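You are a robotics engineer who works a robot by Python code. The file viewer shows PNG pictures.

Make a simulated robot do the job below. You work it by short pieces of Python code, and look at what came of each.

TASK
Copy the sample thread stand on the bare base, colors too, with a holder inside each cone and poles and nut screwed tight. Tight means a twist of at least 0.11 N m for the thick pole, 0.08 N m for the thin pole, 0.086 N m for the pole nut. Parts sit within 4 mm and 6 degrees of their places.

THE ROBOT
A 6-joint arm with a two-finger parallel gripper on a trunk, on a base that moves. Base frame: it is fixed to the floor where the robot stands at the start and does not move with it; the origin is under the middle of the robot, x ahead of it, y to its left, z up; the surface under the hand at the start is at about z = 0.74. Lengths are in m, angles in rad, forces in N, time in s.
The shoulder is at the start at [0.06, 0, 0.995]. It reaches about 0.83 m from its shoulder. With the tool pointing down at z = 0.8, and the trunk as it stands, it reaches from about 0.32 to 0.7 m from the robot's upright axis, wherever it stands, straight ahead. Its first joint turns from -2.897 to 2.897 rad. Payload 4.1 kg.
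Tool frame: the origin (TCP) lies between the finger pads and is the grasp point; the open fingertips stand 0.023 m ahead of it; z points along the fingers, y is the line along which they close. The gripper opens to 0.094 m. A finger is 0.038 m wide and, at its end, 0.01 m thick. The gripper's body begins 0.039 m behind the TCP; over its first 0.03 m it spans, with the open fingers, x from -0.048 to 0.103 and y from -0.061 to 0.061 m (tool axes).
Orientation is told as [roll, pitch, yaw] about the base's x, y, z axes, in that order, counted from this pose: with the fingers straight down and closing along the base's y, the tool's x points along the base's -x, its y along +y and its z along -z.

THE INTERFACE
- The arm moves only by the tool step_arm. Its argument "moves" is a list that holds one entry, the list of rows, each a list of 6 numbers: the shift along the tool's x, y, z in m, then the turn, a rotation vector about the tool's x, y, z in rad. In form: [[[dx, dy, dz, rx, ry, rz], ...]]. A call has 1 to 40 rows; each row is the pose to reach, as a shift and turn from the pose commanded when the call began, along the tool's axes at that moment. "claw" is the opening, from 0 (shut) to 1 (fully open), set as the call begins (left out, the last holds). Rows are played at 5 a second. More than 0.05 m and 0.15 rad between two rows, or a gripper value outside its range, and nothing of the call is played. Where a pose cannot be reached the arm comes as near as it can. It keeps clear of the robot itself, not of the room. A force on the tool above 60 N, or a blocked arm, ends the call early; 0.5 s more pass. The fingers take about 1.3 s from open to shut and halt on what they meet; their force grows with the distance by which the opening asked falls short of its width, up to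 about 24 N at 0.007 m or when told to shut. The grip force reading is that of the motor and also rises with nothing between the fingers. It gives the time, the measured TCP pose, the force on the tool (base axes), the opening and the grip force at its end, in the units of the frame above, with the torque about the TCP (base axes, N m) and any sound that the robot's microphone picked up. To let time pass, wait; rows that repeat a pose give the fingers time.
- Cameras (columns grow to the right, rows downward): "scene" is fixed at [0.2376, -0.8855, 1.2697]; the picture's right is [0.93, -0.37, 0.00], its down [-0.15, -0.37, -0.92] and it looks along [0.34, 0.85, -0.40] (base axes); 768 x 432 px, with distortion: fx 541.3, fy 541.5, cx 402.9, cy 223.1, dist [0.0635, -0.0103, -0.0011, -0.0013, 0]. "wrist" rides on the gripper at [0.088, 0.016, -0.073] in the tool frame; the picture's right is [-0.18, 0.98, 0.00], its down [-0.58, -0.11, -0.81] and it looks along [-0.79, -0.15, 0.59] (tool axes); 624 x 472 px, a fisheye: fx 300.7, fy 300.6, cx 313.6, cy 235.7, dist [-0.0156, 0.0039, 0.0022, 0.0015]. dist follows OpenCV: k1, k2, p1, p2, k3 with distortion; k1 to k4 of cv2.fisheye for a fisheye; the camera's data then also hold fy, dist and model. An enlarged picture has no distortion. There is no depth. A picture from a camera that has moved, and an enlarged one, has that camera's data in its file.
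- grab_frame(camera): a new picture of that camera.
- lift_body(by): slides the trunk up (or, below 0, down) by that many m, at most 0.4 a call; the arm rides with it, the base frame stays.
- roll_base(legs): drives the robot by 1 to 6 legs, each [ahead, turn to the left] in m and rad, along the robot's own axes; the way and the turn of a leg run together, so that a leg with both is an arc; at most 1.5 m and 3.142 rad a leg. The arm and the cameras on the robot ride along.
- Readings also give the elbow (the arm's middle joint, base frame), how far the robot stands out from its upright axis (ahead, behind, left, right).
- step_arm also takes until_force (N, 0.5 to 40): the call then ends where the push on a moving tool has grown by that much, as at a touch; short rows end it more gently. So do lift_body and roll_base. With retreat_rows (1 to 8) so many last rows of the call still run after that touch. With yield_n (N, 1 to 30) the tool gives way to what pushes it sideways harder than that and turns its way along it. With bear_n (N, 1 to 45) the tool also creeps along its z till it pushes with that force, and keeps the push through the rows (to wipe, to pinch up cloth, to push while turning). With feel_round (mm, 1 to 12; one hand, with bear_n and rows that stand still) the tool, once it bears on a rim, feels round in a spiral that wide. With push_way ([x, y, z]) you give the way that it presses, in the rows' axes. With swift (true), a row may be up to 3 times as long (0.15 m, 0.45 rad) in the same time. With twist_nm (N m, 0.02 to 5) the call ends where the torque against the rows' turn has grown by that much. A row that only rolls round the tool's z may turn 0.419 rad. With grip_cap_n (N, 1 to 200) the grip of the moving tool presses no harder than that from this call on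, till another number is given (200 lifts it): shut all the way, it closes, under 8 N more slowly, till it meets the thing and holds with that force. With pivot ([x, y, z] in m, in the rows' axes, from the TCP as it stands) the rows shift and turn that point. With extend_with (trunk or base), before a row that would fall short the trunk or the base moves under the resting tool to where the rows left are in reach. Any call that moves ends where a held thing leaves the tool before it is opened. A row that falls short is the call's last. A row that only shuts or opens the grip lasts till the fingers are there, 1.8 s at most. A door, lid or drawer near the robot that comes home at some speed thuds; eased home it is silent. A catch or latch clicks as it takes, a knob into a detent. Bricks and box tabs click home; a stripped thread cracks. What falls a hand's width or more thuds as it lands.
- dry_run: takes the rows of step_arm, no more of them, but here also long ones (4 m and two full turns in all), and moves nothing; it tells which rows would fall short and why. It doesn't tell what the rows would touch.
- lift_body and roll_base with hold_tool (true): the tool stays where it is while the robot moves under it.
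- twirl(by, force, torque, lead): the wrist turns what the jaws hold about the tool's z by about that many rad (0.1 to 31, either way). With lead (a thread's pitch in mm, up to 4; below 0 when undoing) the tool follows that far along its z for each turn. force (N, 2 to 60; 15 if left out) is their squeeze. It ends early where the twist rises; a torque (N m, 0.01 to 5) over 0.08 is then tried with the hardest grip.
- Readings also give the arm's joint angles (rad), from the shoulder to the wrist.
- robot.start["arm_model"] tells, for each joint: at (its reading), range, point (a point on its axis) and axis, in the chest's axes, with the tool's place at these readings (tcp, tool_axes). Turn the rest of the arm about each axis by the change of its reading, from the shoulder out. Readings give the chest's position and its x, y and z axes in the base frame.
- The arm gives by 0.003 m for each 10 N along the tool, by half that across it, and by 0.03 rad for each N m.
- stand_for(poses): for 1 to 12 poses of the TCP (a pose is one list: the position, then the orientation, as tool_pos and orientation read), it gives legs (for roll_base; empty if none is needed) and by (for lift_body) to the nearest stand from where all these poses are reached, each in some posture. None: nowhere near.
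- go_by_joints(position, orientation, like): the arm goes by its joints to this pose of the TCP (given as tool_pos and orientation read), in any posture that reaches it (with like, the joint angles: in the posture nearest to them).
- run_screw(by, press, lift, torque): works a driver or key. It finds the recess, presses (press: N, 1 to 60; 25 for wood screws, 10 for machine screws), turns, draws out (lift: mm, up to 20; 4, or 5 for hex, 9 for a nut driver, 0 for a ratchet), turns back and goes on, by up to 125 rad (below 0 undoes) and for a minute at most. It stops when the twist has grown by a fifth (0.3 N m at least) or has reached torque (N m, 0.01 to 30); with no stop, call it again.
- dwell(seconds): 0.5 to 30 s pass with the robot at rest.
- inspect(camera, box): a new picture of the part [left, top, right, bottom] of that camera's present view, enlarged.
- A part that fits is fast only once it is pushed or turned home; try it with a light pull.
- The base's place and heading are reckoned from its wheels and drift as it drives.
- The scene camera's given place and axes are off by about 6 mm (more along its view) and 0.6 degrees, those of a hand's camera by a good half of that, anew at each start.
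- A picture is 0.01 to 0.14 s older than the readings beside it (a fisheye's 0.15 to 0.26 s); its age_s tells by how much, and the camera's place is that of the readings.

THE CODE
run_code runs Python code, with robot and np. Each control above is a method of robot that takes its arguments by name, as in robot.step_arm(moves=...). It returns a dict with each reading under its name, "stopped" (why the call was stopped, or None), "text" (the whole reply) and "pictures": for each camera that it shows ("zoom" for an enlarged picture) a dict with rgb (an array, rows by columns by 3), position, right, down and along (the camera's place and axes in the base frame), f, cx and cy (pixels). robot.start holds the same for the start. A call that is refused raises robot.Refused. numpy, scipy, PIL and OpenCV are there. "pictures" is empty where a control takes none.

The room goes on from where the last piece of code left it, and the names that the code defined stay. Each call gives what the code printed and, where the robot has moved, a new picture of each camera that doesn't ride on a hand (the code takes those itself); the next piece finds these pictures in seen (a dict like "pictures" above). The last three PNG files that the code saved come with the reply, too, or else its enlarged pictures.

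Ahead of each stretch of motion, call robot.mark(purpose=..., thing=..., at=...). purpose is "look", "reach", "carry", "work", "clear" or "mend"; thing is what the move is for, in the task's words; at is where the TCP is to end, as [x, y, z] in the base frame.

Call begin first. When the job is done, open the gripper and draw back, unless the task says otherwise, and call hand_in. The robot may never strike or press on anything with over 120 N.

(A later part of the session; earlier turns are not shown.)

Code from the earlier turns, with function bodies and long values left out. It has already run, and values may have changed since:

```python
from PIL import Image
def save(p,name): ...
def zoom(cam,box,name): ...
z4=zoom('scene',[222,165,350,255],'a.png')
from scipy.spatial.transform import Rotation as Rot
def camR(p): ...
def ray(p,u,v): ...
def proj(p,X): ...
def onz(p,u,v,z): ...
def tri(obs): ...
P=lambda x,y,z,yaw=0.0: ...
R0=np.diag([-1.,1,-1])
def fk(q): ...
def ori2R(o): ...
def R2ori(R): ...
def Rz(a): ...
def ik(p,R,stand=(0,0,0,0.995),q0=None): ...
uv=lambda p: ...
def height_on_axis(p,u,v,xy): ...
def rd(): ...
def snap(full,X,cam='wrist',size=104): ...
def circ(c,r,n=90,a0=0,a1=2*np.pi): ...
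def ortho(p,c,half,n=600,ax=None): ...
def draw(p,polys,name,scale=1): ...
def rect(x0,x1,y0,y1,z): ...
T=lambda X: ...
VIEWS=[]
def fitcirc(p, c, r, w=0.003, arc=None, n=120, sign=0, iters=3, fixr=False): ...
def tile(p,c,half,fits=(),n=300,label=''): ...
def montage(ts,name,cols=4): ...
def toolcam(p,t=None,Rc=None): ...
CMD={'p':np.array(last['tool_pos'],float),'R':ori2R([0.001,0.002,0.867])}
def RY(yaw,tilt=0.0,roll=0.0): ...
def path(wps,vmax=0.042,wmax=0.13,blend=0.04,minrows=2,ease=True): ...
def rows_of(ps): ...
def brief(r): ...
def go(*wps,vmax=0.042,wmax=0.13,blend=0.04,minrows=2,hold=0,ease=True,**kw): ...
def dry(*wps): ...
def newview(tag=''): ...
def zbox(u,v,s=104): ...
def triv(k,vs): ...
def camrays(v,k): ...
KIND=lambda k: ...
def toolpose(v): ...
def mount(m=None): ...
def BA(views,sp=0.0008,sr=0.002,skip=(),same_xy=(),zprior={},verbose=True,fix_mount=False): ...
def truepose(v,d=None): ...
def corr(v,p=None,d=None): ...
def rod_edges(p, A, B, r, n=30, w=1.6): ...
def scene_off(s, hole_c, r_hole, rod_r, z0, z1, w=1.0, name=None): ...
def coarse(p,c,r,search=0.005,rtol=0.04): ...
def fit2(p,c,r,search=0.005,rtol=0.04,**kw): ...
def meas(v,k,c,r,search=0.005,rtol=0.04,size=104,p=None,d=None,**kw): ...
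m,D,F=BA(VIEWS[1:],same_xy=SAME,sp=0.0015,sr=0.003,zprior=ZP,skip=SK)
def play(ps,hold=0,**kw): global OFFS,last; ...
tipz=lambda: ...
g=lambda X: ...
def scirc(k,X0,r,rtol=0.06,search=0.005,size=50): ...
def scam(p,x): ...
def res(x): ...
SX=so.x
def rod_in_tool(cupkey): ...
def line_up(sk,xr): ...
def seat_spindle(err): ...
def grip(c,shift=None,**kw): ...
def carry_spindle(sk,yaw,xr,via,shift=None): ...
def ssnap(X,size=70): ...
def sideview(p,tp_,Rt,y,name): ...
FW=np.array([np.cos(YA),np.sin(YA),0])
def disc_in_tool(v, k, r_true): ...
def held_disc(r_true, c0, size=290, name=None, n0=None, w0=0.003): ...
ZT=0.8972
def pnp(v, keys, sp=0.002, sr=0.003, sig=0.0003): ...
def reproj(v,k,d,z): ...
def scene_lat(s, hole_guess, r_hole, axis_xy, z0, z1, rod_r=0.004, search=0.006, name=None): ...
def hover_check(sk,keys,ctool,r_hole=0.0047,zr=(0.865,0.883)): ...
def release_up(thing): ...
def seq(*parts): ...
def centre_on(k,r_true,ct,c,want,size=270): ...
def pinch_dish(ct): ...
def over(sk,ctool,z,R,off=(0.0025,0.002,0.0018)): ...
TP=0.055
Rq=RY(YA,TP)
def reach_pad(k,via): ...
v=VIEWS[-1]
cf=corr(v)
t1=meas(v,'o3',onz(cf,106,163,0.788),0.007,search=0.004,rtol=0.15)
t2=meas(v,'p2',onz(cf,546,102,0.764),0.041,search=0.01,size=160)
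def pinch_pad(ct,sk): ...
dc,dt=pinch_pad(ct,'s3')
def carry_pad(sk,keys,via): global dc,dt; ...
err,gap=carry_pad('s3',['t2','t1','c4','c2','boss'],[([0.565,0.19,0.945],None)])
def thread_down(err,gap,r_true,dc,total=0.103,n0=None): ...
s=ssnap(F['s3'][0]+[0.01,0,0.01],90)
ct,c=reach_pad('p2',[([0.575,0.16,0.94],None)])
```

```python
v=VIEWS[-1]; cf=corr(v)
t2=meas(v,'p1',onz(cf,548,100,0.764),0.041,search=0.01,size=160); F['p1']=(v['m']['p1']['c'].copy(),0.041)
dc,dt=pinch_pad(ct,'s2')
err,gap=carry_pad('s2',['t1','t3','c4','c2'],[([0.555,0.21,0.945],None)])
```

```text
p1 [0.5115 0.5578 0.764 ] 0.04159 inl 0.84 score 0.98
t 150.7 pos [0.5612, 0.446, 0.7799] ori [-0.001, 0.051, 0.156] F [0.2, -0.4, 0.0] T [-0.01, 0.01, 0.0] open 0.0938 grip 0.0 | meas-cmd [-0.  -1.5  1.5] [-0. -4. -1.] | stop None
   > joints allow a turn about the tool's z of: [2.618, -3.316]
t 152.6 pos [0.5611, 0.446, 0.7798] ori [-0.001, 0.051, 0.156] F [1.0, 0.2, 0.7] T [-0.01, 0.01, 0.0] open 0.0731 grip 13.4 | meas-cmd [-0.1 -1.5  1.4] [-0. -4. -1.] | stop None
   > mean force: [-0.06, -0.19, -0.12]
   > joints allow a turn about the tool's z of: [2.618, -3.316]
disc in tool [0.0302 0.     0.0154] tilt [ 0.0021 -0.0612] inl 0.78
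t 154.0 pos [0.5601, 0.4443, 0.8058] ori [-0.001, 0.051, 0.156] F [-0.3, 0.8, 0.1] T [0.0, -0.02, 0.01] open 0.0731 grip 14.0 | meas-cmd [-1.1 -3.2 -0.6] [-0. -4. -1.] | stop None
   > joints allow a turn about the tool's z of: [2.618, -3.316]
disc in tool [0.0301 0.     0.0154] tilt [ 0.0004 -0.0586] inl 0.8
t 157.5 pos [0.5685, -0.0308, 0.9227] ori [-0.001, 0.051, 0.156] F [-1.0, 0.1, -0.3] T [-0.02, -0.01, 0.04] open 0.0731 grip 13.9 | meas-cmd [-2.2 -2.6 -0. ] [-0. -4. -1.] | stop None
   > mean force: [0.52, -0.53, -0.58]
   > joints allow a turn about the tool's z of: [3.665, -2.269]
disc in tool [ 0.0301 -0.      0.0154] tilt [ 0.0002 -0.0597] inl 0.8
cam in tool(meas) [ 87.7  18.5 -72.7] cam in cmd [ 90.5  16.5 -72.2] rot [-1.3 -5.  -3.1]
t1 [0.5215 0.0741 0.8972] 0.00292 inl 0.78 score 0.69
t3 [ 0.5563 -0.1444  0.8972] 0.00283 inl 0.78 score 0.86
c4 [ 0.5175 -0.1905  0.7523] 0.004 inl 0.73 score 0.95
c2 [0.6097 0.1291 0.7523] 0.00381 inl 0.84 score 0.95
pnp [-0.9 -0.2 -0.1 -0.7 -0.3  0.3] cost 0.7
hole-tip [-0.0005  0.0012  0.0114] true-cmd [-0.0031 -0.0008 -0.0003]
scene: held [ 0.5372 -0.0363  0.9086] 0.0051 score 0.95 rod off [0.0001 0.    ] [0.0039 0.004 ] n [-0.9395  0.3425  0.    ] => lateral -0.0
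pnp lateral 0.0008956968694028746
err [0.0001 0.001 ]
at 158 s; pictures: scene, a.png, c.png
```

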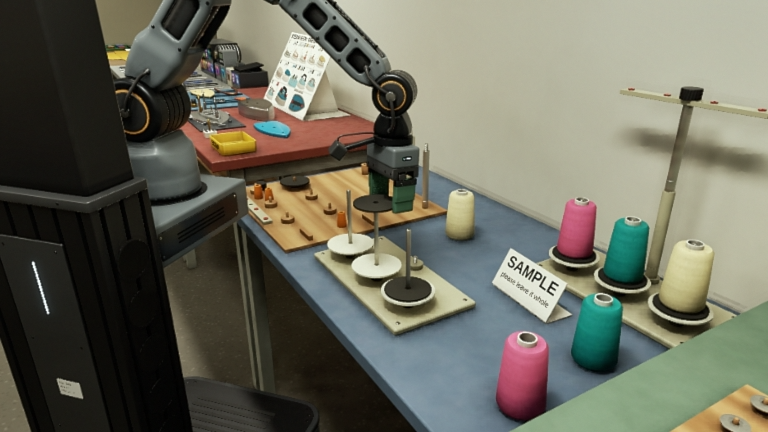

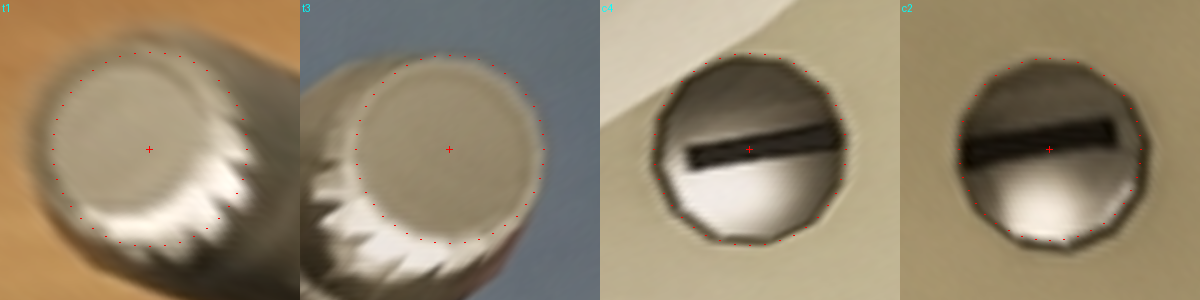

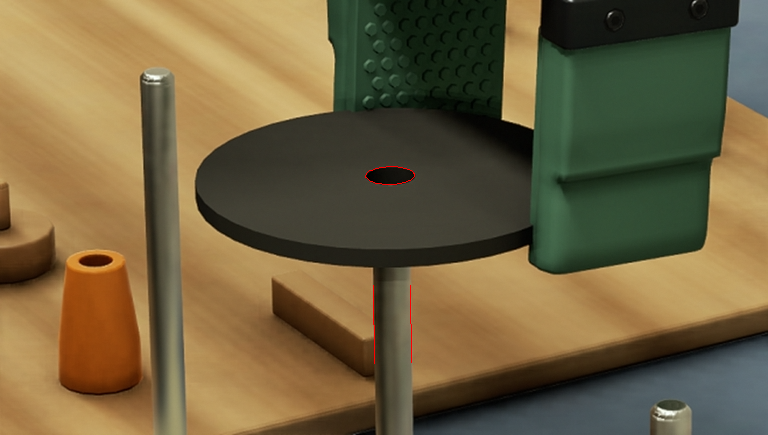

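```python
thread_down(err,gap,0.041,dc,total=0.1005,n0=dt)
release_up('pad')
ct,c=reach_pad('p1',[([0.555,0.25,0.94],None)])
```

```text
t 159.1 pos [0.5695, -0.0311, 0.9022] ori [-0.001, 0.051, 0.156] F [-0.8, 0.8, -0.3] T [0.01, 0.02, -0.03] open 0.0731 grip 14.3 | meas-cmd [-1.1 -1.8  0.9] [-0. -4. -1.] | stop None
   > joints allow a turn about the tool's z of: [3.665, -2.269]
disc in tool [ 0.0301 -0.      0.0155] tilt [ 0.0003 -0.0601] inl 0.81
t 163.3 pos [0.569, -0.0311, 0.8104] ori [-0.001, 0.051, 0.156] F [-0.4, -0.5, -0.2] T [-0.03, 0.0, -0.02] open 0.0731 grip 13.9 | meas-cmd [-1.6 -1.8 -0.4] [-0. -4. -1.] | stop None
   > joints allow a turn about the tool's z of: [3.665, -2.269]
t 164.5 pos [0.569, -0.0311, 0.8103] ori [-0.001, 0.051, 0.156] F [-0.5, -0.1, -0.3] T [-0.01, -0.01, 0.0] open 0.0938 grip 0.0 | meas-cmd [-1.6 -1.8 -0.5] [-0. -4. -1.] | stop None
   > mean force: [0.15, -0.07, -0.05]
   > joints allow a turn about the tool's z of: [3.665, -2.269]
t 165.9 pos [0.5768, -0.0287, 0.9205] ori [-0.001, 0.049, 0.155] F [-0.1, 0.0, 1.4] T [0.0, -0.02, -0.02] open 0.0938 grip 0.0 | meas-cmd [-1.7 -0.7 -0.3] [-0. -6. -2.] | stop None
   > joints allow a turn about the tool's z of: [3.665, -2.269]
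t 169.9 pos [0.5423, 0.561, 0.7953] ori [-0.003, 0.054, 0.154] F [-0.8, -0.6, 0.3] T [0.02, 0.02, -0.01] open 0.0938 grip 0.1 | meas-cmd [-0.9 -2.7 -0.7] [-3. -1. -3.] | stop None
   > mean force: [-0.08, 0.41, -0.1]
   > joints allow a turn about the tool's z of: [2.443, -3.491]
cam in tool(meas) [ 88.8  18.9 -73.4] cam in cmd [ 90.   16.9 -72.5] rot [-0.4 -5.1 -2.9]
p1 [0.5112 0.5554 0.764 ] 0.04108 inl 0.82 score 0.98
hp1 [0.5114 0.5553 0.764 ] 0.00519 inl 0.8 score 0.58
[ 0.0297 -0.0034  0.0333] [0.5111 0.5554 0.7642]
at 170 s; pictures: scene, b.png, a.png
```

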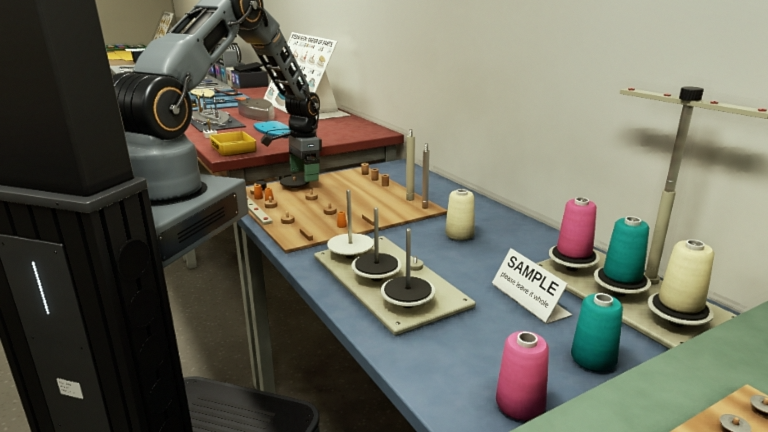

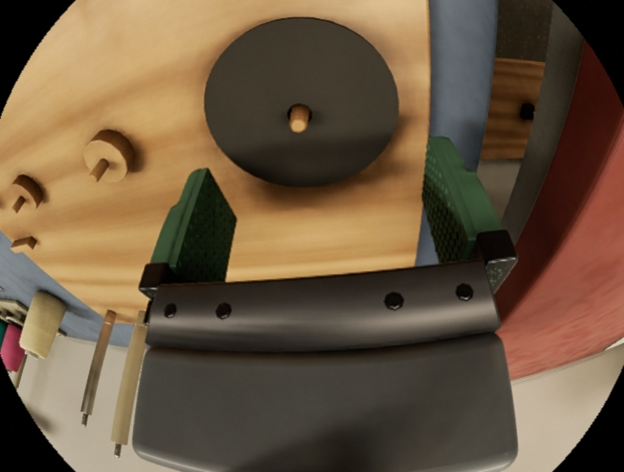

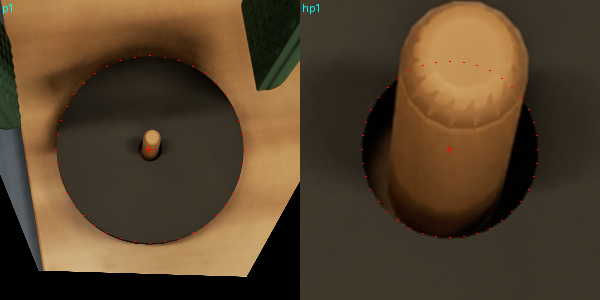

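```python
dc,dt=pinch_pad(ct,'s1')
err,gap=carry_pad('s1',['t2','t3','c4','c2'],[([0.548,0.27,0.945],None)])
```

```text
t 171.2 pos [0.5428, 0.5592, 0.7788] ori [-0.003, 0.054, 0.155] F [0.8, -0.6, -0.1] T [0.01, -0.03, -0.03] open 0.0938 grip 0.1 | meas-cmd [-0.2 -1.   0.6] [-3. -1. -2.] | stop None
   > joints allow a turn about the tool's z of: [2.443, -3.491]
t 172.7 pos [0.5425, 0.5592, 0.7783] ori [-0.003, 0.054, 0.155] F [-0.2, -0.8, -0.4] T [0.02, 0.01, 0.03] open 0.0734 grip 14.2 | meas-cmd [-0.5 -1.   0.1] [-3. -1. -2.] | stop None
   > mean force: [-0.14, -0.13, 0.1]
   > joints allow a turn about the tool's z of: [2.443, -3.491]
disc in tool [0.0303 0.     0.0148] tilt [ 0.     -0.0621] inl 0.77
t 174.0 pos [0.5443, 0.5581, 0.8057] ori [-0.003, 0.054, 0.155] F [-0.8, -0.3, -0.9] T [0.0, -0.01, -0.03] open 0.0734 grip 14.4 | meas-cmd [ 1.3 -2.1 -0.5] [-3. -1. -2.] | stop None
   > joints allow a turn about the tool's z of: [2.443, -3.491]
disc in tool [0.0303 0.     0.0148] tilt [-0.001  -0.0596] inl 0.73
t 177.4 pos [0.5535, 0.0778, 0.9228] ori [-0.003, 0.049, 0.156] F [-0.7, 0.1, 1.1] T [0.04, 0.0, 0.0] open 0.0734 grip 14.0 | meas-cmd [-0.2 -3.2  0.6] [-2. -6. -1.] | stop None
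   > mean force: [0.02, -0.68, -0.24]
   > joints allow a turn about the tool's z of: [3.491, -2.443]
disc in tool [ 0.0302 -0.      0.0148] tilt [-0.0019 -0.0596] inl 0.78
cam in tool(meas) [ 88.4  18.7 -72.3] cam in cmd [ 89.6  15.9 -72.3] rot [-3.7 -5.5 -3.5]
t2 [ 0.5397 -0.0365  0.8972] 0.00282 inl 0.72 score 0.81
t3 [ 0.5569 -0.1471  0.8972] 0.00298 inl 0.7 score 0.84
c4 [ 0.5179 -0.1931  0.7523] 0.00375 inl 0.49 score 0.41
c2 [0.6072 0.129  0.7523] 0.00374 inl 0.57 score 0.15
pnp [-1.   0.  -1.2  0.4  0.  -0. ] cost 0.4
hole-tip [0.0005 0.0009 0.0104] true-cmd [-0.0021 -0.0012 -0.0013]
scene: held [0.5221 0.0765 0.9076] 0.0052 score 0.98 rod off [0. 0.] [0.0039 0.0039] n [-0.9563  0.2922  0.    ] => lateral -0.0008
pnp lateral -0.0002199204809651346
err [0.0009 0.0008]
at 177 s; pictures: scene, a.png, c.png
```

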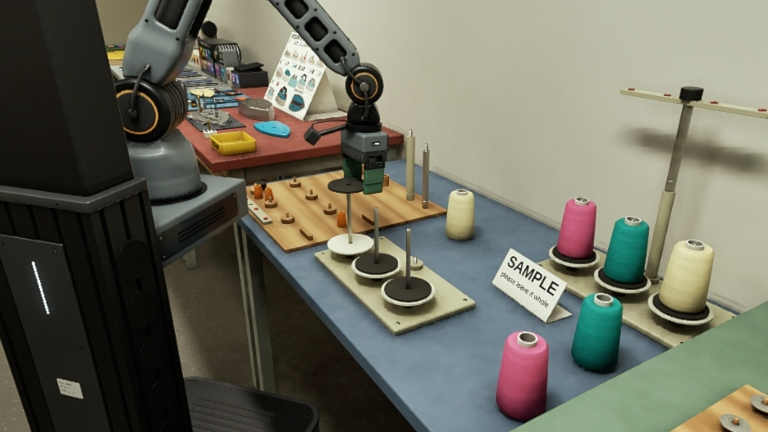

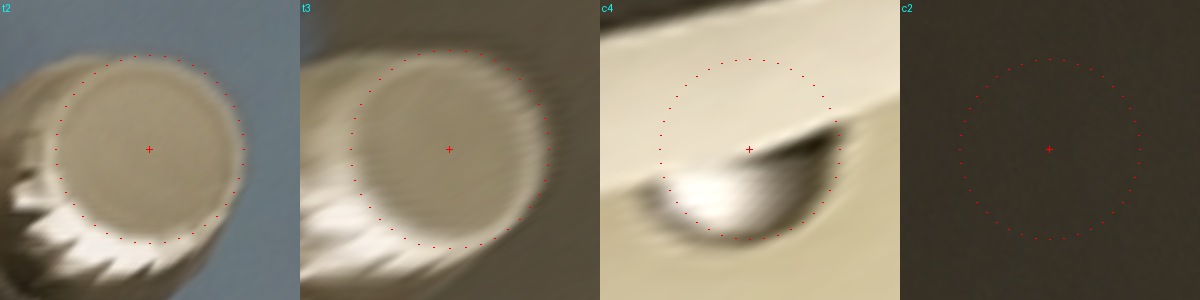

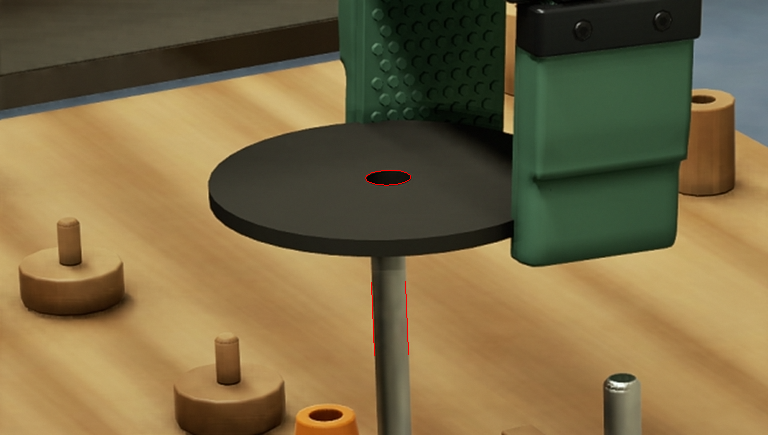

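```python
thread_down(err,gap,0.041,dc,total=0.100,n0=dt)
release_up('pad')
s=ssnap([0.41,0.48,0.765],50); save(s,'a.png'); sH=s
s3_=scam(z4,SX)
o3b=onz(s3_,651,303,0.748); print('near foot edge',o3b,'top',tri([(s3_,649,227),(VIEWS[[w['tag'] for w in VIEWS].index('p3')]['m']['o3']['cam'],*proj(VIEWS[[w['tag'] for w in VIEWS].index('p3')]['m']['o3']['cam'],VIEWS[[w['tag'] for w in VIEWS].index('p3')]['m']['o3']['c'])[0])]))
c=np.array([0.405,0.495,0.77]); d=c-s['position']; d[2]=0; d/=np.linalg.norm(d); ex=np.array([d[1],-d[0],0])
Image.fromarray(ortho(s,c,0.04,800,ax=(ex,np.array([0,0,-1.])))).save('b.png')
```

```text
t 179.1 pos [0.5509, 0.0782, 0.9014] ori [-0.003, 0.051, 0.156] F [0.0, 0.2, -0.5] T [0.01, -0.01, 0.03] open 0.0734 grip 13.8 | meas-cmd [-1.9 -2.  -0.3] [-2. -4. -1.] | stop None
   > joints allow a turn about the tool's z of: [3.491, -2.443]
disc in tool [ 0.0302 -0.      0.0149] tilt [-0.0019 -0.0586] inl 0.77
t 183.2 pos [0.5518, 0.0789, 0.8118] ori [-0.003, 0.051, 0.156] F [-0.4, -0.1, 0.4] T [0.03, 0.03, 0.01] open 0.0734 grip 14.3 | meas-cmd [-1.  -1.3  0.1] [-2. -4. -1.] | stop None
   > joints allow a turn about the tool's z of: [3.491, -2.443]
t 184.2 pos [0.5518, 0.0787, 0.8116] ori [-0.003, 0.051, 0.156] F [-0.1, 0.8, 0.2] T [0.0, -0.01, 0.0] open 0.0938 grip 0.1 | meas-cmd [-1.  -1.5 -0.1] [-2. -4. -1.] | stop None
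   > mean force: [-0.15, 0.07, 0.2]
   > joints allow a turn about the tool's z of: [3.491, -2.443]
near foot edge [0.5484 0.2277 0.748 ] top (array([0.5522, 0.2385, 0.783 ]), [0.0002, 0.0002])
at 184 s; pictures: scene, a.png, b.png
```

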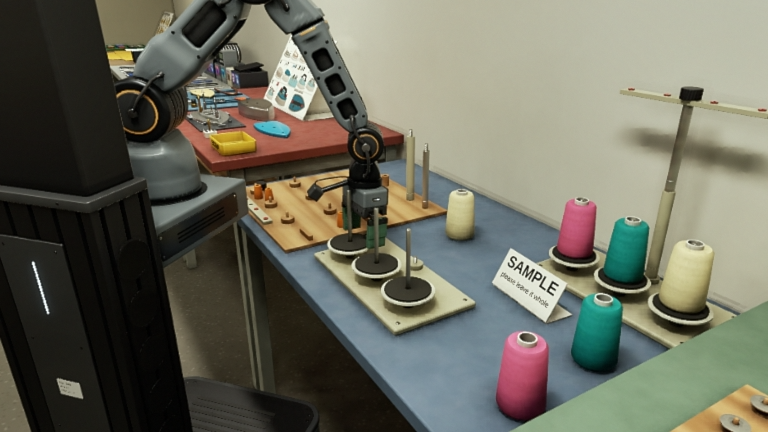

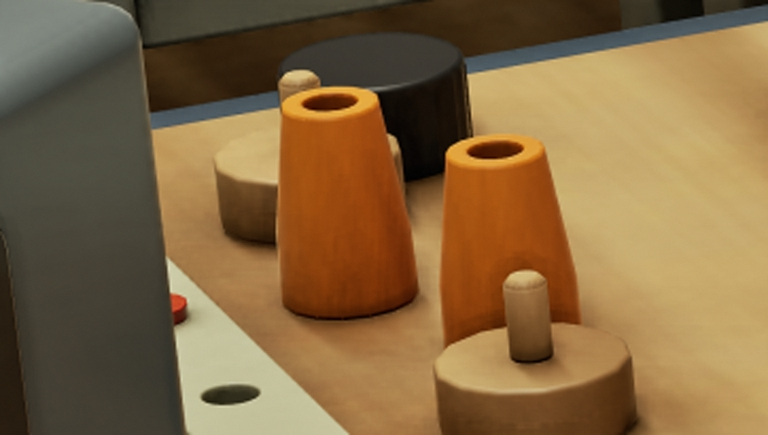

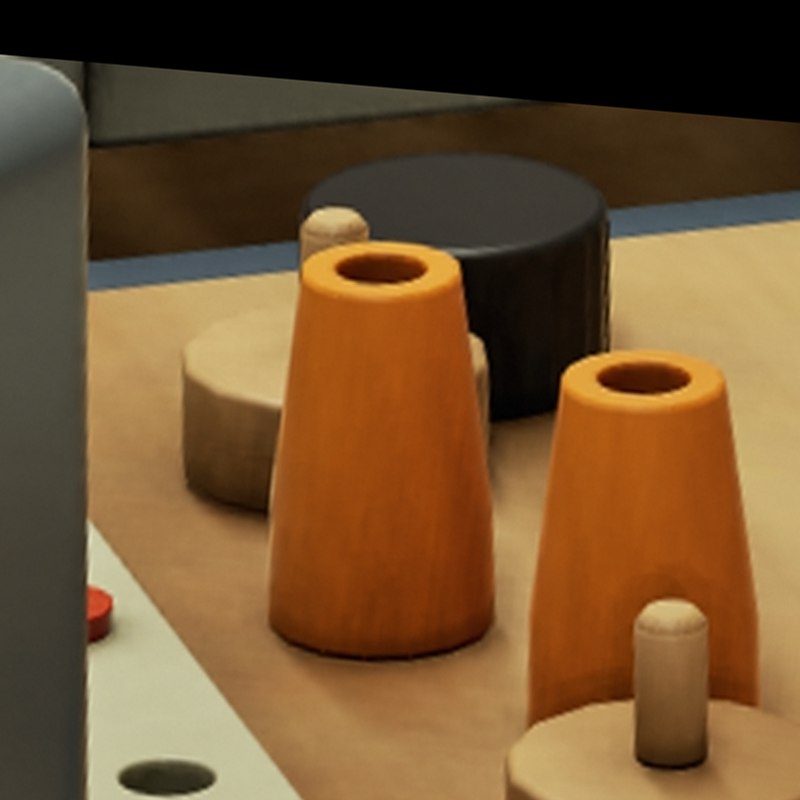

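```python
F['o3']=(np.array([0.5522,0.2385,0.783]),0.008)
F['o1']=(onz(sH,330,102,0.783),0.008); F['o2']=(onz(sH,495,150,0.783),0.008); print(F['o1'],F['o2'])
YH=-0.35; TH=0.33; Rh=RY(YH,TH); OT=np.array([0.0198,0,0.0031])
def look_holder(k):
    v=newview(k); save(v['full'],'b.png')
    ts=[meas(v,k,F[k][0],0.0077,search=0.006,rtol=0.08)]
    ts.append(meas(v,'h'+k,v['m'][k]['c'],0.0046,search=0.002,rtol=0.1))
    tp_,Rt=truepose(v); ct=Rt.T@(v['m']['h'+k]['c']-tp_); print('top in tool',ct); montage(ts,'a.png',cols=2); return ct
p0=CMD['p'].copy(); hov=F['o3'][0]-Rh@OT+[0.001,0.002,0.035]
go((p0+0.006*FW+[0,0,0.03],None),(p0+0.008*FW+[0,0,0.11],None))
robot.mark(purpose='reach',thing='holder',at=(hov-[0,0,0.035]).tolist())
go((p0+[0.015,0.06,0.125],RY(0.1,0.08)),(hov+[0,0,0.06],Rh),(hov,None),hold=2,blend=0.05,claw=0.42)
ct=look_holder('o3')
```

```text
(array([0.4033, 0.4957, 0.783 ]), 0.008) (array([0.4247, 0.4612, 0.783 ]), 0.008)
t 185.6 pos [0.5591, 0.0795, 0.9227] ori [-0.003, 0.051, 0.156] F [-0.1, 0.5, 0.3] T [-0.01, -0.01, 0.04] open 0.0938 grip 0.1 | meas-cmd [-1.6 -1.9  1. ] [-2. -4. -1.] | stop None
   > joints allow a turn about the tool's z of: [3.491, -2.443]
t 188.0 pos [0.5711, 0.2328, 0.8133] ori [-0.005, 0.328, -0.352] F [-0.3, 0.5, 0.4] T [-0.04, 0.01, 0.04] open 0.0402 grip 0.1 | meas-cmd [-0.6 -0.9 -1.2] [-5. -0. -0.] | stop None
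   > mean force: [-0.02, 0.05, -0.15]
   > joints allow a turn about the tool's z of: [2.793, -3.142]
cam in tool(meas) [ 89.8  16.7 -72.9] cam in cmd [ 89.8  16.1 -71.4] rot [-4.  -2.7 -0.5]
o3 [0.5512 0.2385 0.783 ] 0.00797 inl 0.88 score 0.92
ho3 [0.5512 0.2385 0.783 ] 0.0046 inl 0.95 score 0.9
top in tool [ 0.0082 -0.0019  0.0354]
at 188 s; pictures: scene, b.png, a.png
```

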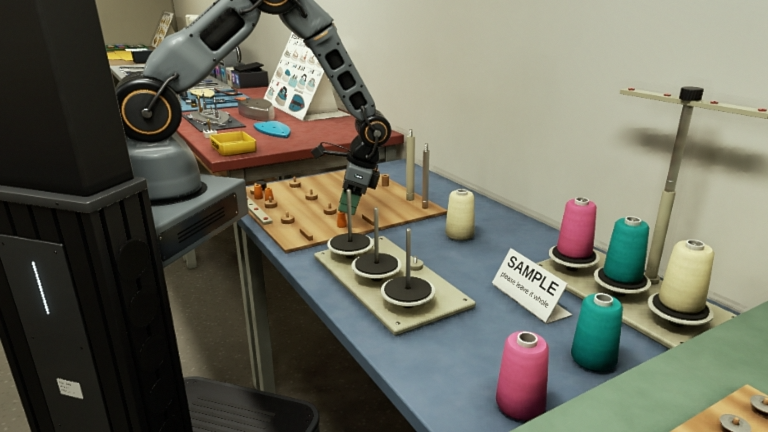

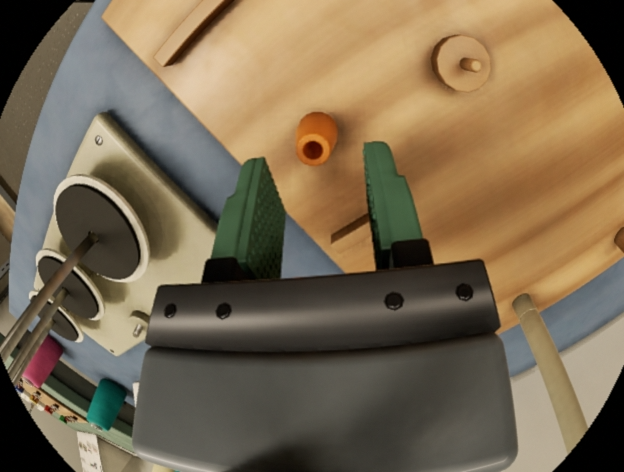

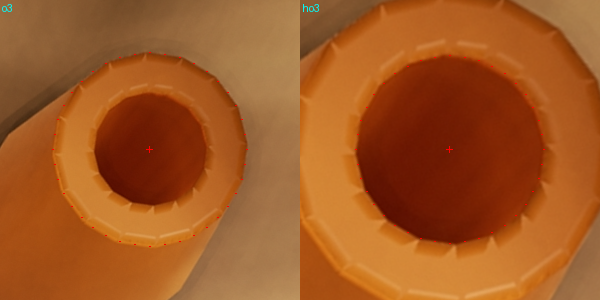

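```python
def held_top(r_true,c0,tilt,search=0.003,rtol=0.08,name=None):
    # centre of a small held rim in the tool frame, on the level plane through c0
    t_,Rc_=mount(); q=proj(toolcam(VIEWS[-1]['full'],t_,Rc_),np.array(c0))[0]; p=toolcam(zbox(*q),t_,Rc_)
    Rl=Rot.from_rotvec([0,-tilt,0]).as_matrix()@R0; pl=dict(p); pl['position']=Rl.T@(p['position']-c0)
    for k in ('right','down','along'): pl[k]=Rl.T@p[k]
    f=fit2(pl,[0,0,0],r_true,search,rtol); c=np.array(c0)+Rl@f['c']; print('held top',c,'r',round(f['r'],5),'score',round(float(f['score']),2))
    if name: save(p,name)
    return c,f['r']
def take_holder(ct):
    tgt=CMD['p']+CMD['R']@(ct-OT)
    r=go((np.r_[tgt[:2],CMD['p'][2]-0.008],None),(tgt,None),vmax=0.005,blend=0.004,ease=False,until_force=3,hold=1)
    c0,r0=held_top(0.0046,OT,TH)
    r=grip(0.0,shift=CMD['R']@np.array([0,c0[1],0]) if abs(c0[1])>0.0008 else None,grip_cap_n=14); assert 0.014<r['opening']<0.024
    return held_top(0.0046,c0*[1,0,1],TH,name='a.png')[0]
oc=take_holder(ct)
s=ssnap(F['o3'][0],60); save(s,'c.png')
```

```text
t 190.0 pos [0.5706, 0.2297, 0.7804] ori [-0.003, 0.328, -0.352] F [-0.1, 0.2, -0.2] T [-0.03, 0.01, 0.02] open 0.0402 grip 0.1 | meas-cmd [-1.  -2.1  0.2] [-3. -1. -1.] | stop None
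   > joints allow a turn about the tool's z of: [2.793, -3.142]
held top [ 0.0198 -0.0003  0.0031] r 0.00457 score 0.96
t 191.5 pos [0.5708, 0.2296, 0.7802] ori [-0.003, 0.328, -0.352] F [0.0, 0.4, -1.2] T [-0.02, 0.03, 0.02] open 0.0201 grip 14.8 | meas-cmd [-0.8 -2.2  0. ] [-3. -1. -1.] | stop None
   > mean force: [0.08, -0.2, 0.17]
   > joints allow a turn about the tool's z of: [2.793, -3.142]
held top [ 0.0198 -0.0003  0.0031] r 0.00458 score 0.92
at 192 s; pictures: scene, a.png, c.png
```

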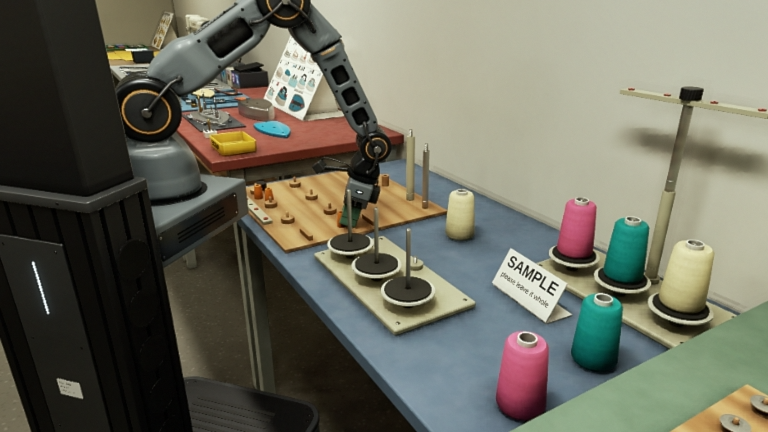

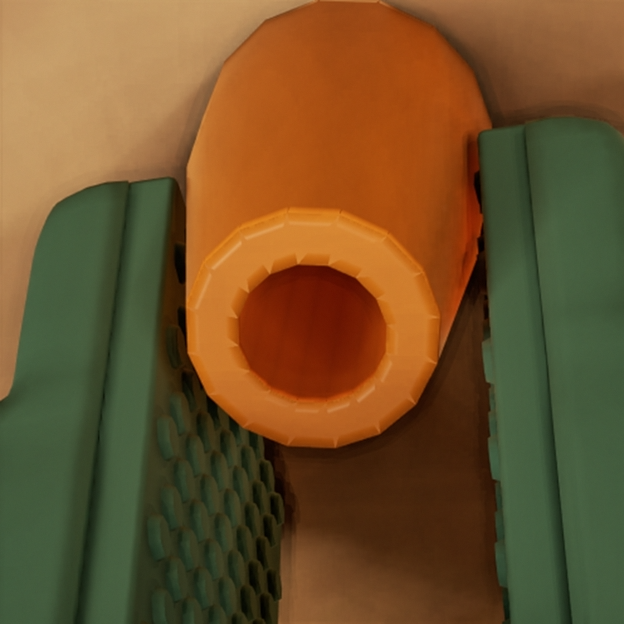

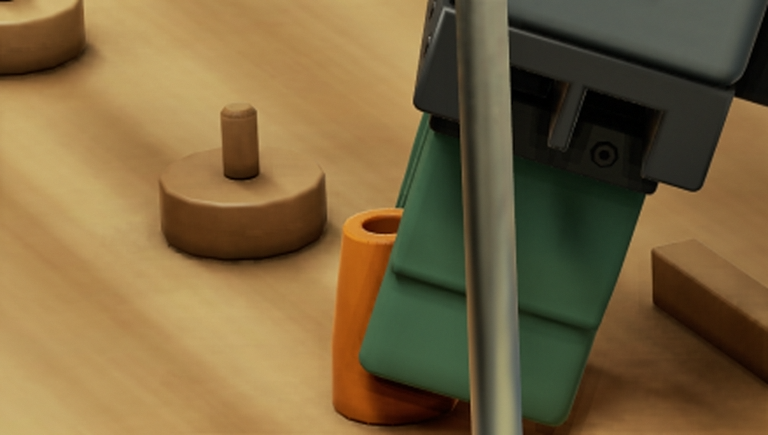

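```python
UPT=np.array([np.sin(TH),0,-np.cos(TH)])
def carry_holder(sk,oc,via):
    ob=oc-0.035*UPT; h=over(sk,ob,ZT+0.006,Rh,off=(0.003,0.0012,0.0006)); p0=CMD['p'].copy()
    robot.mark(purpose='carry',thing='holder',at=(h-[0,0,0.117]).tolist())
    go(*([(p0+[0,0,0.06],None)]+via+[(h+[-0.005,0.035,0.018],None),(h,None)]),hold=2,blend=0.05)
def holder_check(sk,keys,oc):
    v=newview('ho'+sk); oc2,_=held_top(0.0046,oc,TH); ob=oc2-0.035*UPT
    ts=[meas(v,k,F[k][0],F[k][1],search=0.004,rtol=0.08) for k in keys]
    good=[k for k in keys if v['m'][k] is not None and v['m'][k]['score']>0.6]
    d=pnp(v,good); tp_,Rt=truepose(v,d); b=tp_+Rt@ob; e=b-F['t'+sk[1]][0]; print('base-tip',e,'true-cmd',tp_-CMD['p'])
    cf=corr(v,d=d); A=np.r_[F[sk][0][:2],0.80]; B=np.r_[F[sk][0][:2],0.85]; q=proj(cf,(A+B)/2)[0]; pz=corr(v,zbox(q[0],q[1]+15),d)
    ew=rod_edges(pz,A,B,0.004,w=1.0); o2=e@ew['n']-ew['off'][1]; print('wrist rod',ew['off'],ew['rad'],'lateral',round(o2,4),'pnp',round(e@ew['n'],4))
    draw(pz,ew['pts']+[circ(b,0.01125,60)],'b.png')
    s=ssnap(F['t'+sk[1]][0],60); e1=rod_edges(s,np.r_[F[sk][0][:2],0.878],np.r_[F[sk][0][:2],0.892],0.004,w=1.0)
    az=np.arctan2(*(s['position']-b)[[1,0]]); f=fitcirc(s,b,0.0111,w=0.002,arc=(az-1.5,az+0.9),fixr=True)
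    o1=(f['c']-F[sk][0])@e1['n']-e1['off'][1]; print('scene rod',e1['off'],e1['rad'],'base',f['c'],f['inl'],'lateral',round(o1,4),'pnp',round(e@e1['n'],4))
    draw(s,e1['pts']+[circ(f['c'],f['r'],60)],'c.png'); montage(ts,'a.png',cols=len(ts))
    err=np.linalg.solve(np.array([e1['n'][:2],ew['n'][:2]]),[o1,o2]); print('err',err); return err,e[2],oc2
carry_holder('s3',oc,[([0.56,0.16,0.955],None)])
err,gap,oc=holder_check('s3',['t2','c4','c3','boss'],oc)
```

```text
t 195.2 pos [0.5736, -0.1515, 0.9362] ori [-0.003, 0.33, -0.351] F [0.1, -0.3, 0.3] T [0.01, 0.0, -0.03] open 0.0198 grip 14.5 | meas-cmd [-2.9 -2.1  0.9] [-3.  1. -0.] | stop None
   > mean force: [-0.19, 0.03, -0.05]
   > joints allow a turn about the tool's z of: [3.316, -2.618]
cam in tool(meas) [ 89.7  18.3 -72.5] cam in cmd [ 91.9  15.6 -72.6] rot [-2.7 -0.9 -0.1]
held top [ 0.0197 -0.0003  0.0031] r 0.00458 score 0.95
t2 [ 0.5374 -0.0335  0.8972] 0.00287 inl 0.79 score 0.73
c4 [ 0.5164 -0.1889  0.7523] 0.00398 inl 1.0 score 0.97
c3 [ 0.6543 -0.1732  0.7523] 0.00422 inl 0.64 score 0.19
boss [ 0.6239 -0.0191  0.7612] 0.01579 inl 0.82 score 0.93
pnp [ 0.3 -1.7 -0.2 -2.   0.1 -0.2] cost 1.0
base-tip [-0.0003 -0.0003  0.0074] true-cmd [-0.0034 -0.0013  0.0008]
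wrist rod [-0.0005 -0.0005] [0.0026 0.0026] lateral 0.0001 pnp -0.0004
scene rod [0.0001 0.0001] [0.004 0.004] base [ 0.5537 -0.1454  0.9046] 0.8833333333333333 lateral 0.0005 pnp 0.0001
err [-0.0003  0.0004]
at 195 s; pictures: scene, b.png, c.png, a.png
```

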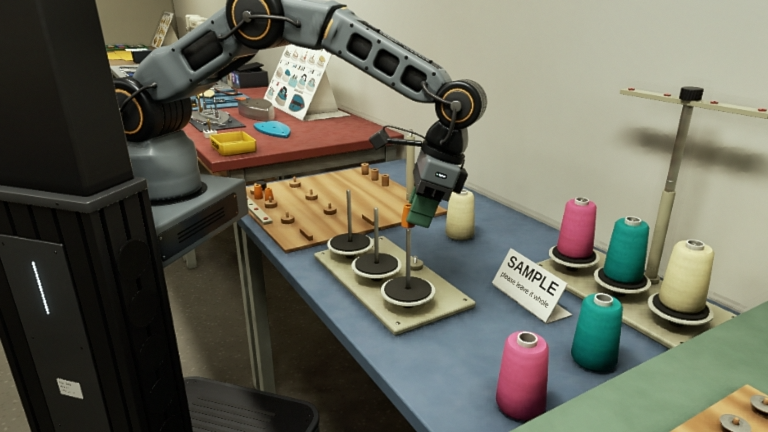

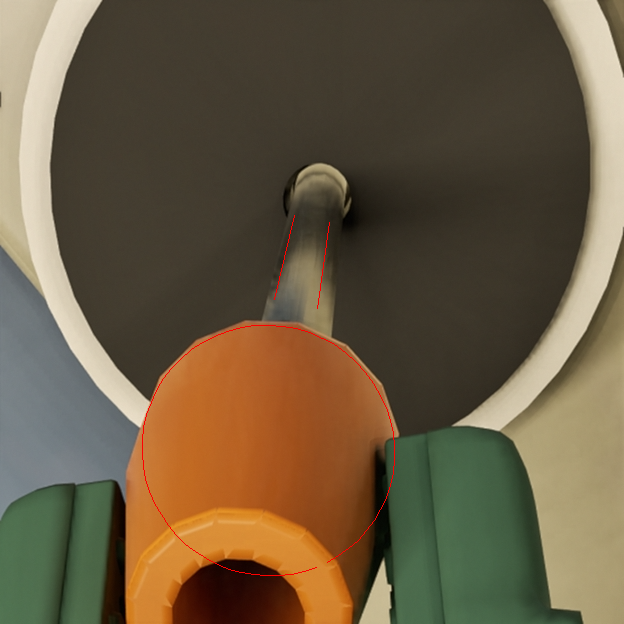

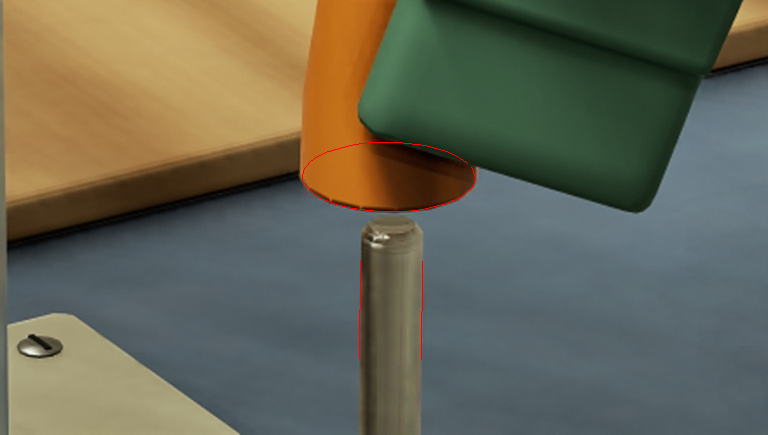

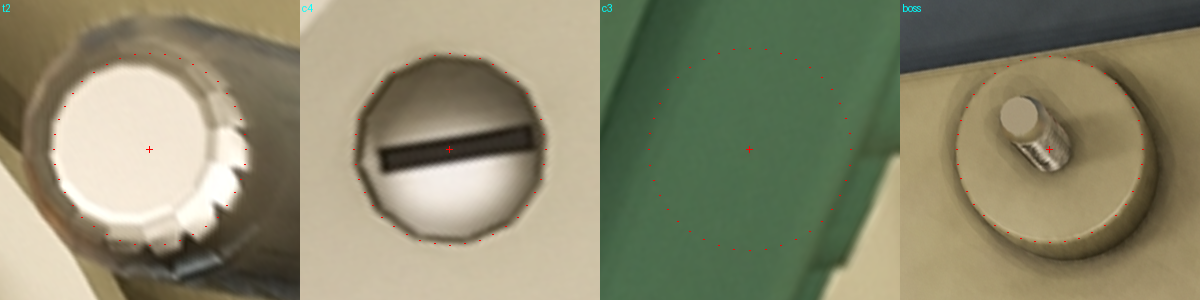

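```python
def seat_holder(err,gap,oc):
    p0=CMD['p']-np.r_[err,0]
    r=go((p0+[0,0,-0.003],None),(p0+[0,0,-gap-0.012],None),vmax=0.004,blend=0.001,ease=False,until_force=2.0); assert r['stopped'] is None
    c2,_=held_top(0.0046,oc,TH); assert np.linalg.norm(c2-oc)<0.001
    r=go((p0+[0,0,-gap-0.1135],None),vmax=0.005,ease=False,until_force=2.5)
    print('base at',ZT+gap-(p0[2]-CMD['p'][2]))
seat_holder(np.array([-0.0005,0.0]),gap,oc)
s=ssnap(F['s3'][0]+[0.01,0,0.06],190); save(s,'c.png')
```

```text
t 196.6 pos [0.5739, -0.1513, 0.9156] ori [-0.003, 0.33, -0.351] F [0.4, -0.4, 0.3] T [0.01, -0.01, 0.02] open 0.0198 grip 13.5 | meas-cmd [-3.1 -1.9 -0.3] [-3.  1. -0.] | stop None
   > joints allow a turn about the tool's z of: [3.316, -2.618]
held top [ 0.0197 -0.0003  0.0031] r 0.00459 score 0.95
t 201.5 pos [0.575, -0.1517, 0.8173] ori [-0.003, 0.33, -0.351] F [0.8, 0.7, 0.7] T [0.03, 0.05, -0.01] open 0.02 grip 13.9 | meas-cmd [-2.  -2.3  0.3] [-3.  1. -0.] | stop stopped in row 21: the force on the tool changed by as much as was asked; the commanded pose now lies on the row's line, as far along as the tool got
   > joints allow a turn about the tool's z of: [3.316, -2.618]
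   > stopped in row 21: the force on the tool changed by as much as was asked; the commanded pose now lies on the row's line, as far along as the tool got
base at 0.7862374999999999
at 202 s; pictures: scene, c.png
```

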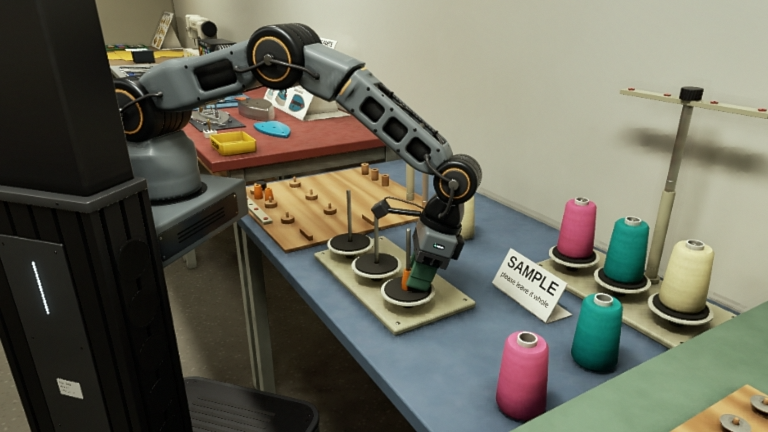

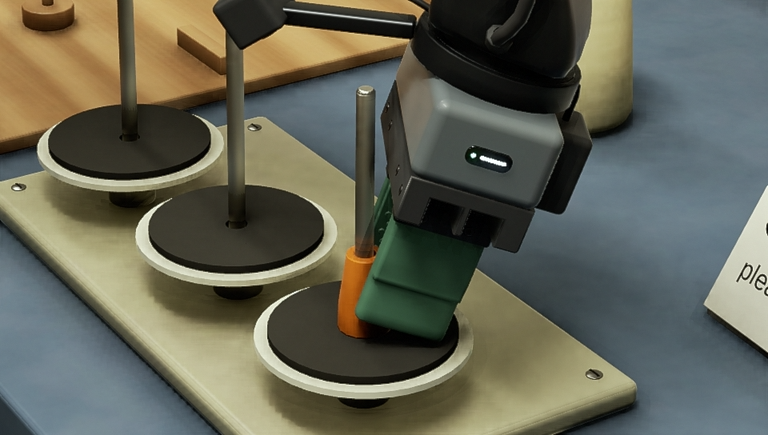

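```python
FH=np.array([np.cos(YH),np.sin(YH),0])
def leave_holder():
    robot.mark(purpose='clear',thing='holder',at=(CMD['p']+[0,0,0.11]).tolist())
    grip(0.42); p0=CMD['p'].copy()
    go((p0+0.006*FH+[0,0,0.03],None),(p0+0.008*FH+[0,0,0.115],None)); return p0
def reach_holder(k,p0,via):
    hov=F[k][0]-Rh@OT+[0.001,0.001,0.04]
    robot.mark(purpose='reach',thing='holder',at=(hov-[0,0,0.04]).tolist())
    go(*([(p0+[0.005,0.04,0.135],None)]+via+[(hov+[0.005,-0.03,0.05],None),(hov,None)]),hold=2,blend=0.05)
    return look_holder(k)
p0=leave_holder()
ct=reach_holder('o2',p0,[([0.54,0.16,0.95],None)])
```

```text
t 202.3 pos [0.5749, -0.1518, 0.8171] ori [-0.003, 0.33, -0.351] F [0.4, -0.4, 0.0] T [-0.01, -0.03, -0.03] open 0.0398 grip 0.1 | meas-cmd [-2.1 -2.4  0.1] [-3.  1. -0.] | stop None
   > mean force: [0.01, 0.14, 0.2]
   > joints allow a turn about the tool's z of: [3.316, -2.618]
t 203.7 pos [0.5817, -0.1543, 0.9317] ori [-0.003, 0.33, -0.351] F [-0.4, -0.5, -0.1] T [-0.03, -0.04, 0.03] open 0.0398 grip 0.0 | meas-cmd [-2.8 -2.2 -0.3] [-3.  1. -0.] | stop None
   > joints allow a turn about the tool's z of: [3.316, -2.618]
t 207.9 pos [0.4434, 0.4531, 0.8201] ori [-0.003, 0.33, -0.351] F [-0.2, -0.4, 0.3] T [-0.03, -0.01, 0.03] open 0.0398 grip 0.0 | meas-cmd [-0.9 -2.4  0.6] [-3.  1. -0.] | stop None
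   > mean force: [0.02, 0.22, -0.33]
   > joints allow a turn about the tool's z of: [2.443, -3.491]
cam in tool(meas) [ 89.7  17.9 -72.5] cam in cmd [ 89.8  15.6 -73. ] rot [-2.4 -2.1 -1.7]
o2 [0.4242 0.4608 0.783 ] 0.00802 inl 0.88 score 0.89
ho2 [0.4242 0.4608 0.783 ] 0.0046 inl 0.87 score 0.84
top in tool [ 0.0061 -0.001   0.0415]
at 208 s; pictures: scene, b.png, a.png
```

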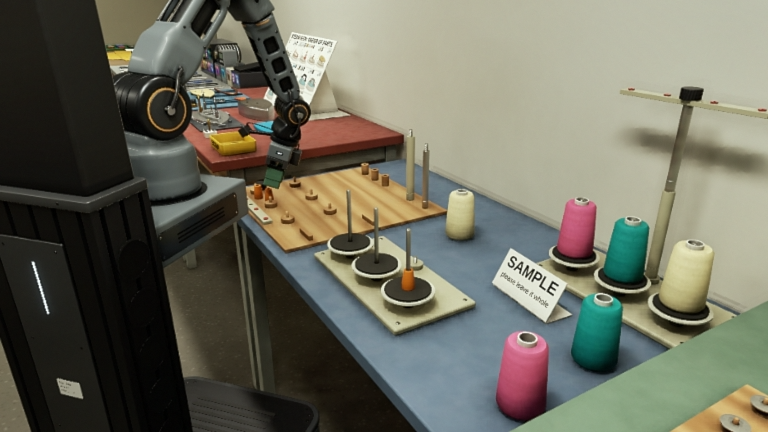

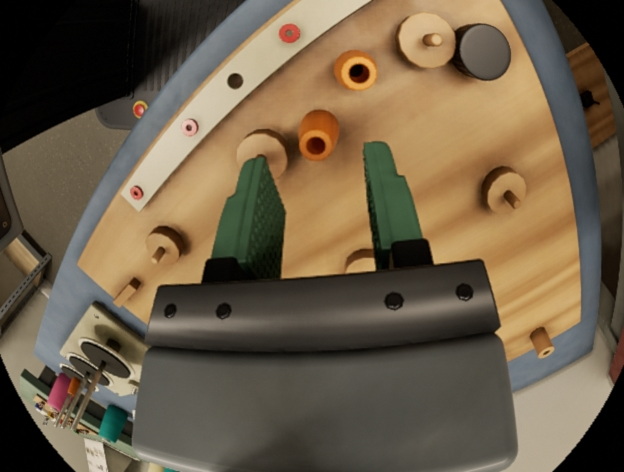

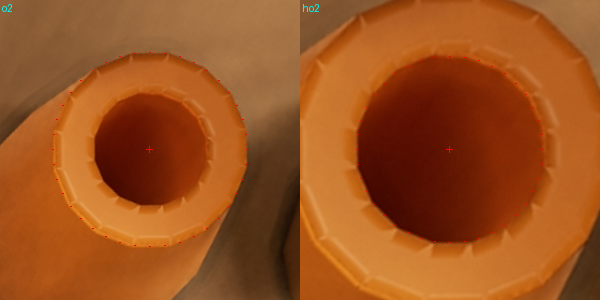

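```python
v=VIEWS[-1]; cf=corr(v); ts=[]
for k,q,z,r_,rt in [('w2',(262,153),0.760,0.016,0.08),('w1',(425,41),0.760,0.016,0.08),('nut',(485,52),0.766,0.0155,0.08),('o1',(358,72),0.783,0.008,0.05),('bh',(235,81),0.754,0.0045,0.12),('e2',(290,33),0.756,0.005,0.12),('e3',(190,127),0.756,0.005,0.12),('e4',(136,192),0.756,0.005,0.12)]:
    ts.append(meas(v,k,onz(cf,*q,z),r_,search=0.004,rtol=rt))
montage(ts,'a.png')
o2=v['m']['o2']['c']; LH=np.array([-np.sin(YH),np.cos(YH),0])
for k in ('w2','o1'): print(k,'along',(v['m'][k]['c']-o2)@FH,'lateral',(v['m'][k]['c']-o2)@LH)
o1=v['m']['o1']['c']
for k in ('w1','w2','nut','bh','e2'): print(k,'from o1: along',(v['m'][k]['c']-o1)@FH,'lateral',(v['m'][k]['c']-o1)@LH)
VB=v; save(zbox(455,52),'b.png')
```

```text
w2 [0.4211 0.4241 0.76  ] 0.0154 inl 0.63 score 0.65
w1 [0.4033 0.5377 0.76  ] 0.01549 inl 0.81 score 0.95
nut [0.4196 0.565  0.766 ] 0.01542 inl 0.71 score 0.98
o1 [0.4027 0.4951 0.783 ] 0.00794 inl 0.73 score 0.85
bh [0.3742 0.4352 0.754 ] 0.00475 inl 1.0 score 0.99
e2 [0.3677 0.4752 0.756 ] 0.00548 inl 1.0 score 0.97
e3 [0.3806 0.3947 0.756 ] 0.00526 inl 0.8 score 0.92
e4 [0.3917 0.3243 0.756 ] 0.00547 inl 0.97 score 0.95
w2 along 0.009649253934764672 lateral -0.035565858905551875
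o1 along -0.03200385512637596 lateral 0.02491334408905945
w1 from o1: along -0.013993090490963332 lateral 0.04015908191799168
w2 from o1: along 0.041653109061140635 lateral -0.06047920299461133
nut from o1: along -0.008142944402960456 lateral 0.0714425358728124
bh from o1: along -0.0062611834203594625 lateral -0.06612338240627377
e2 from o1: along -0.026038806430630078 lateral -0.03075965360569112
at 208 s; pictures: a.png, b.png
```

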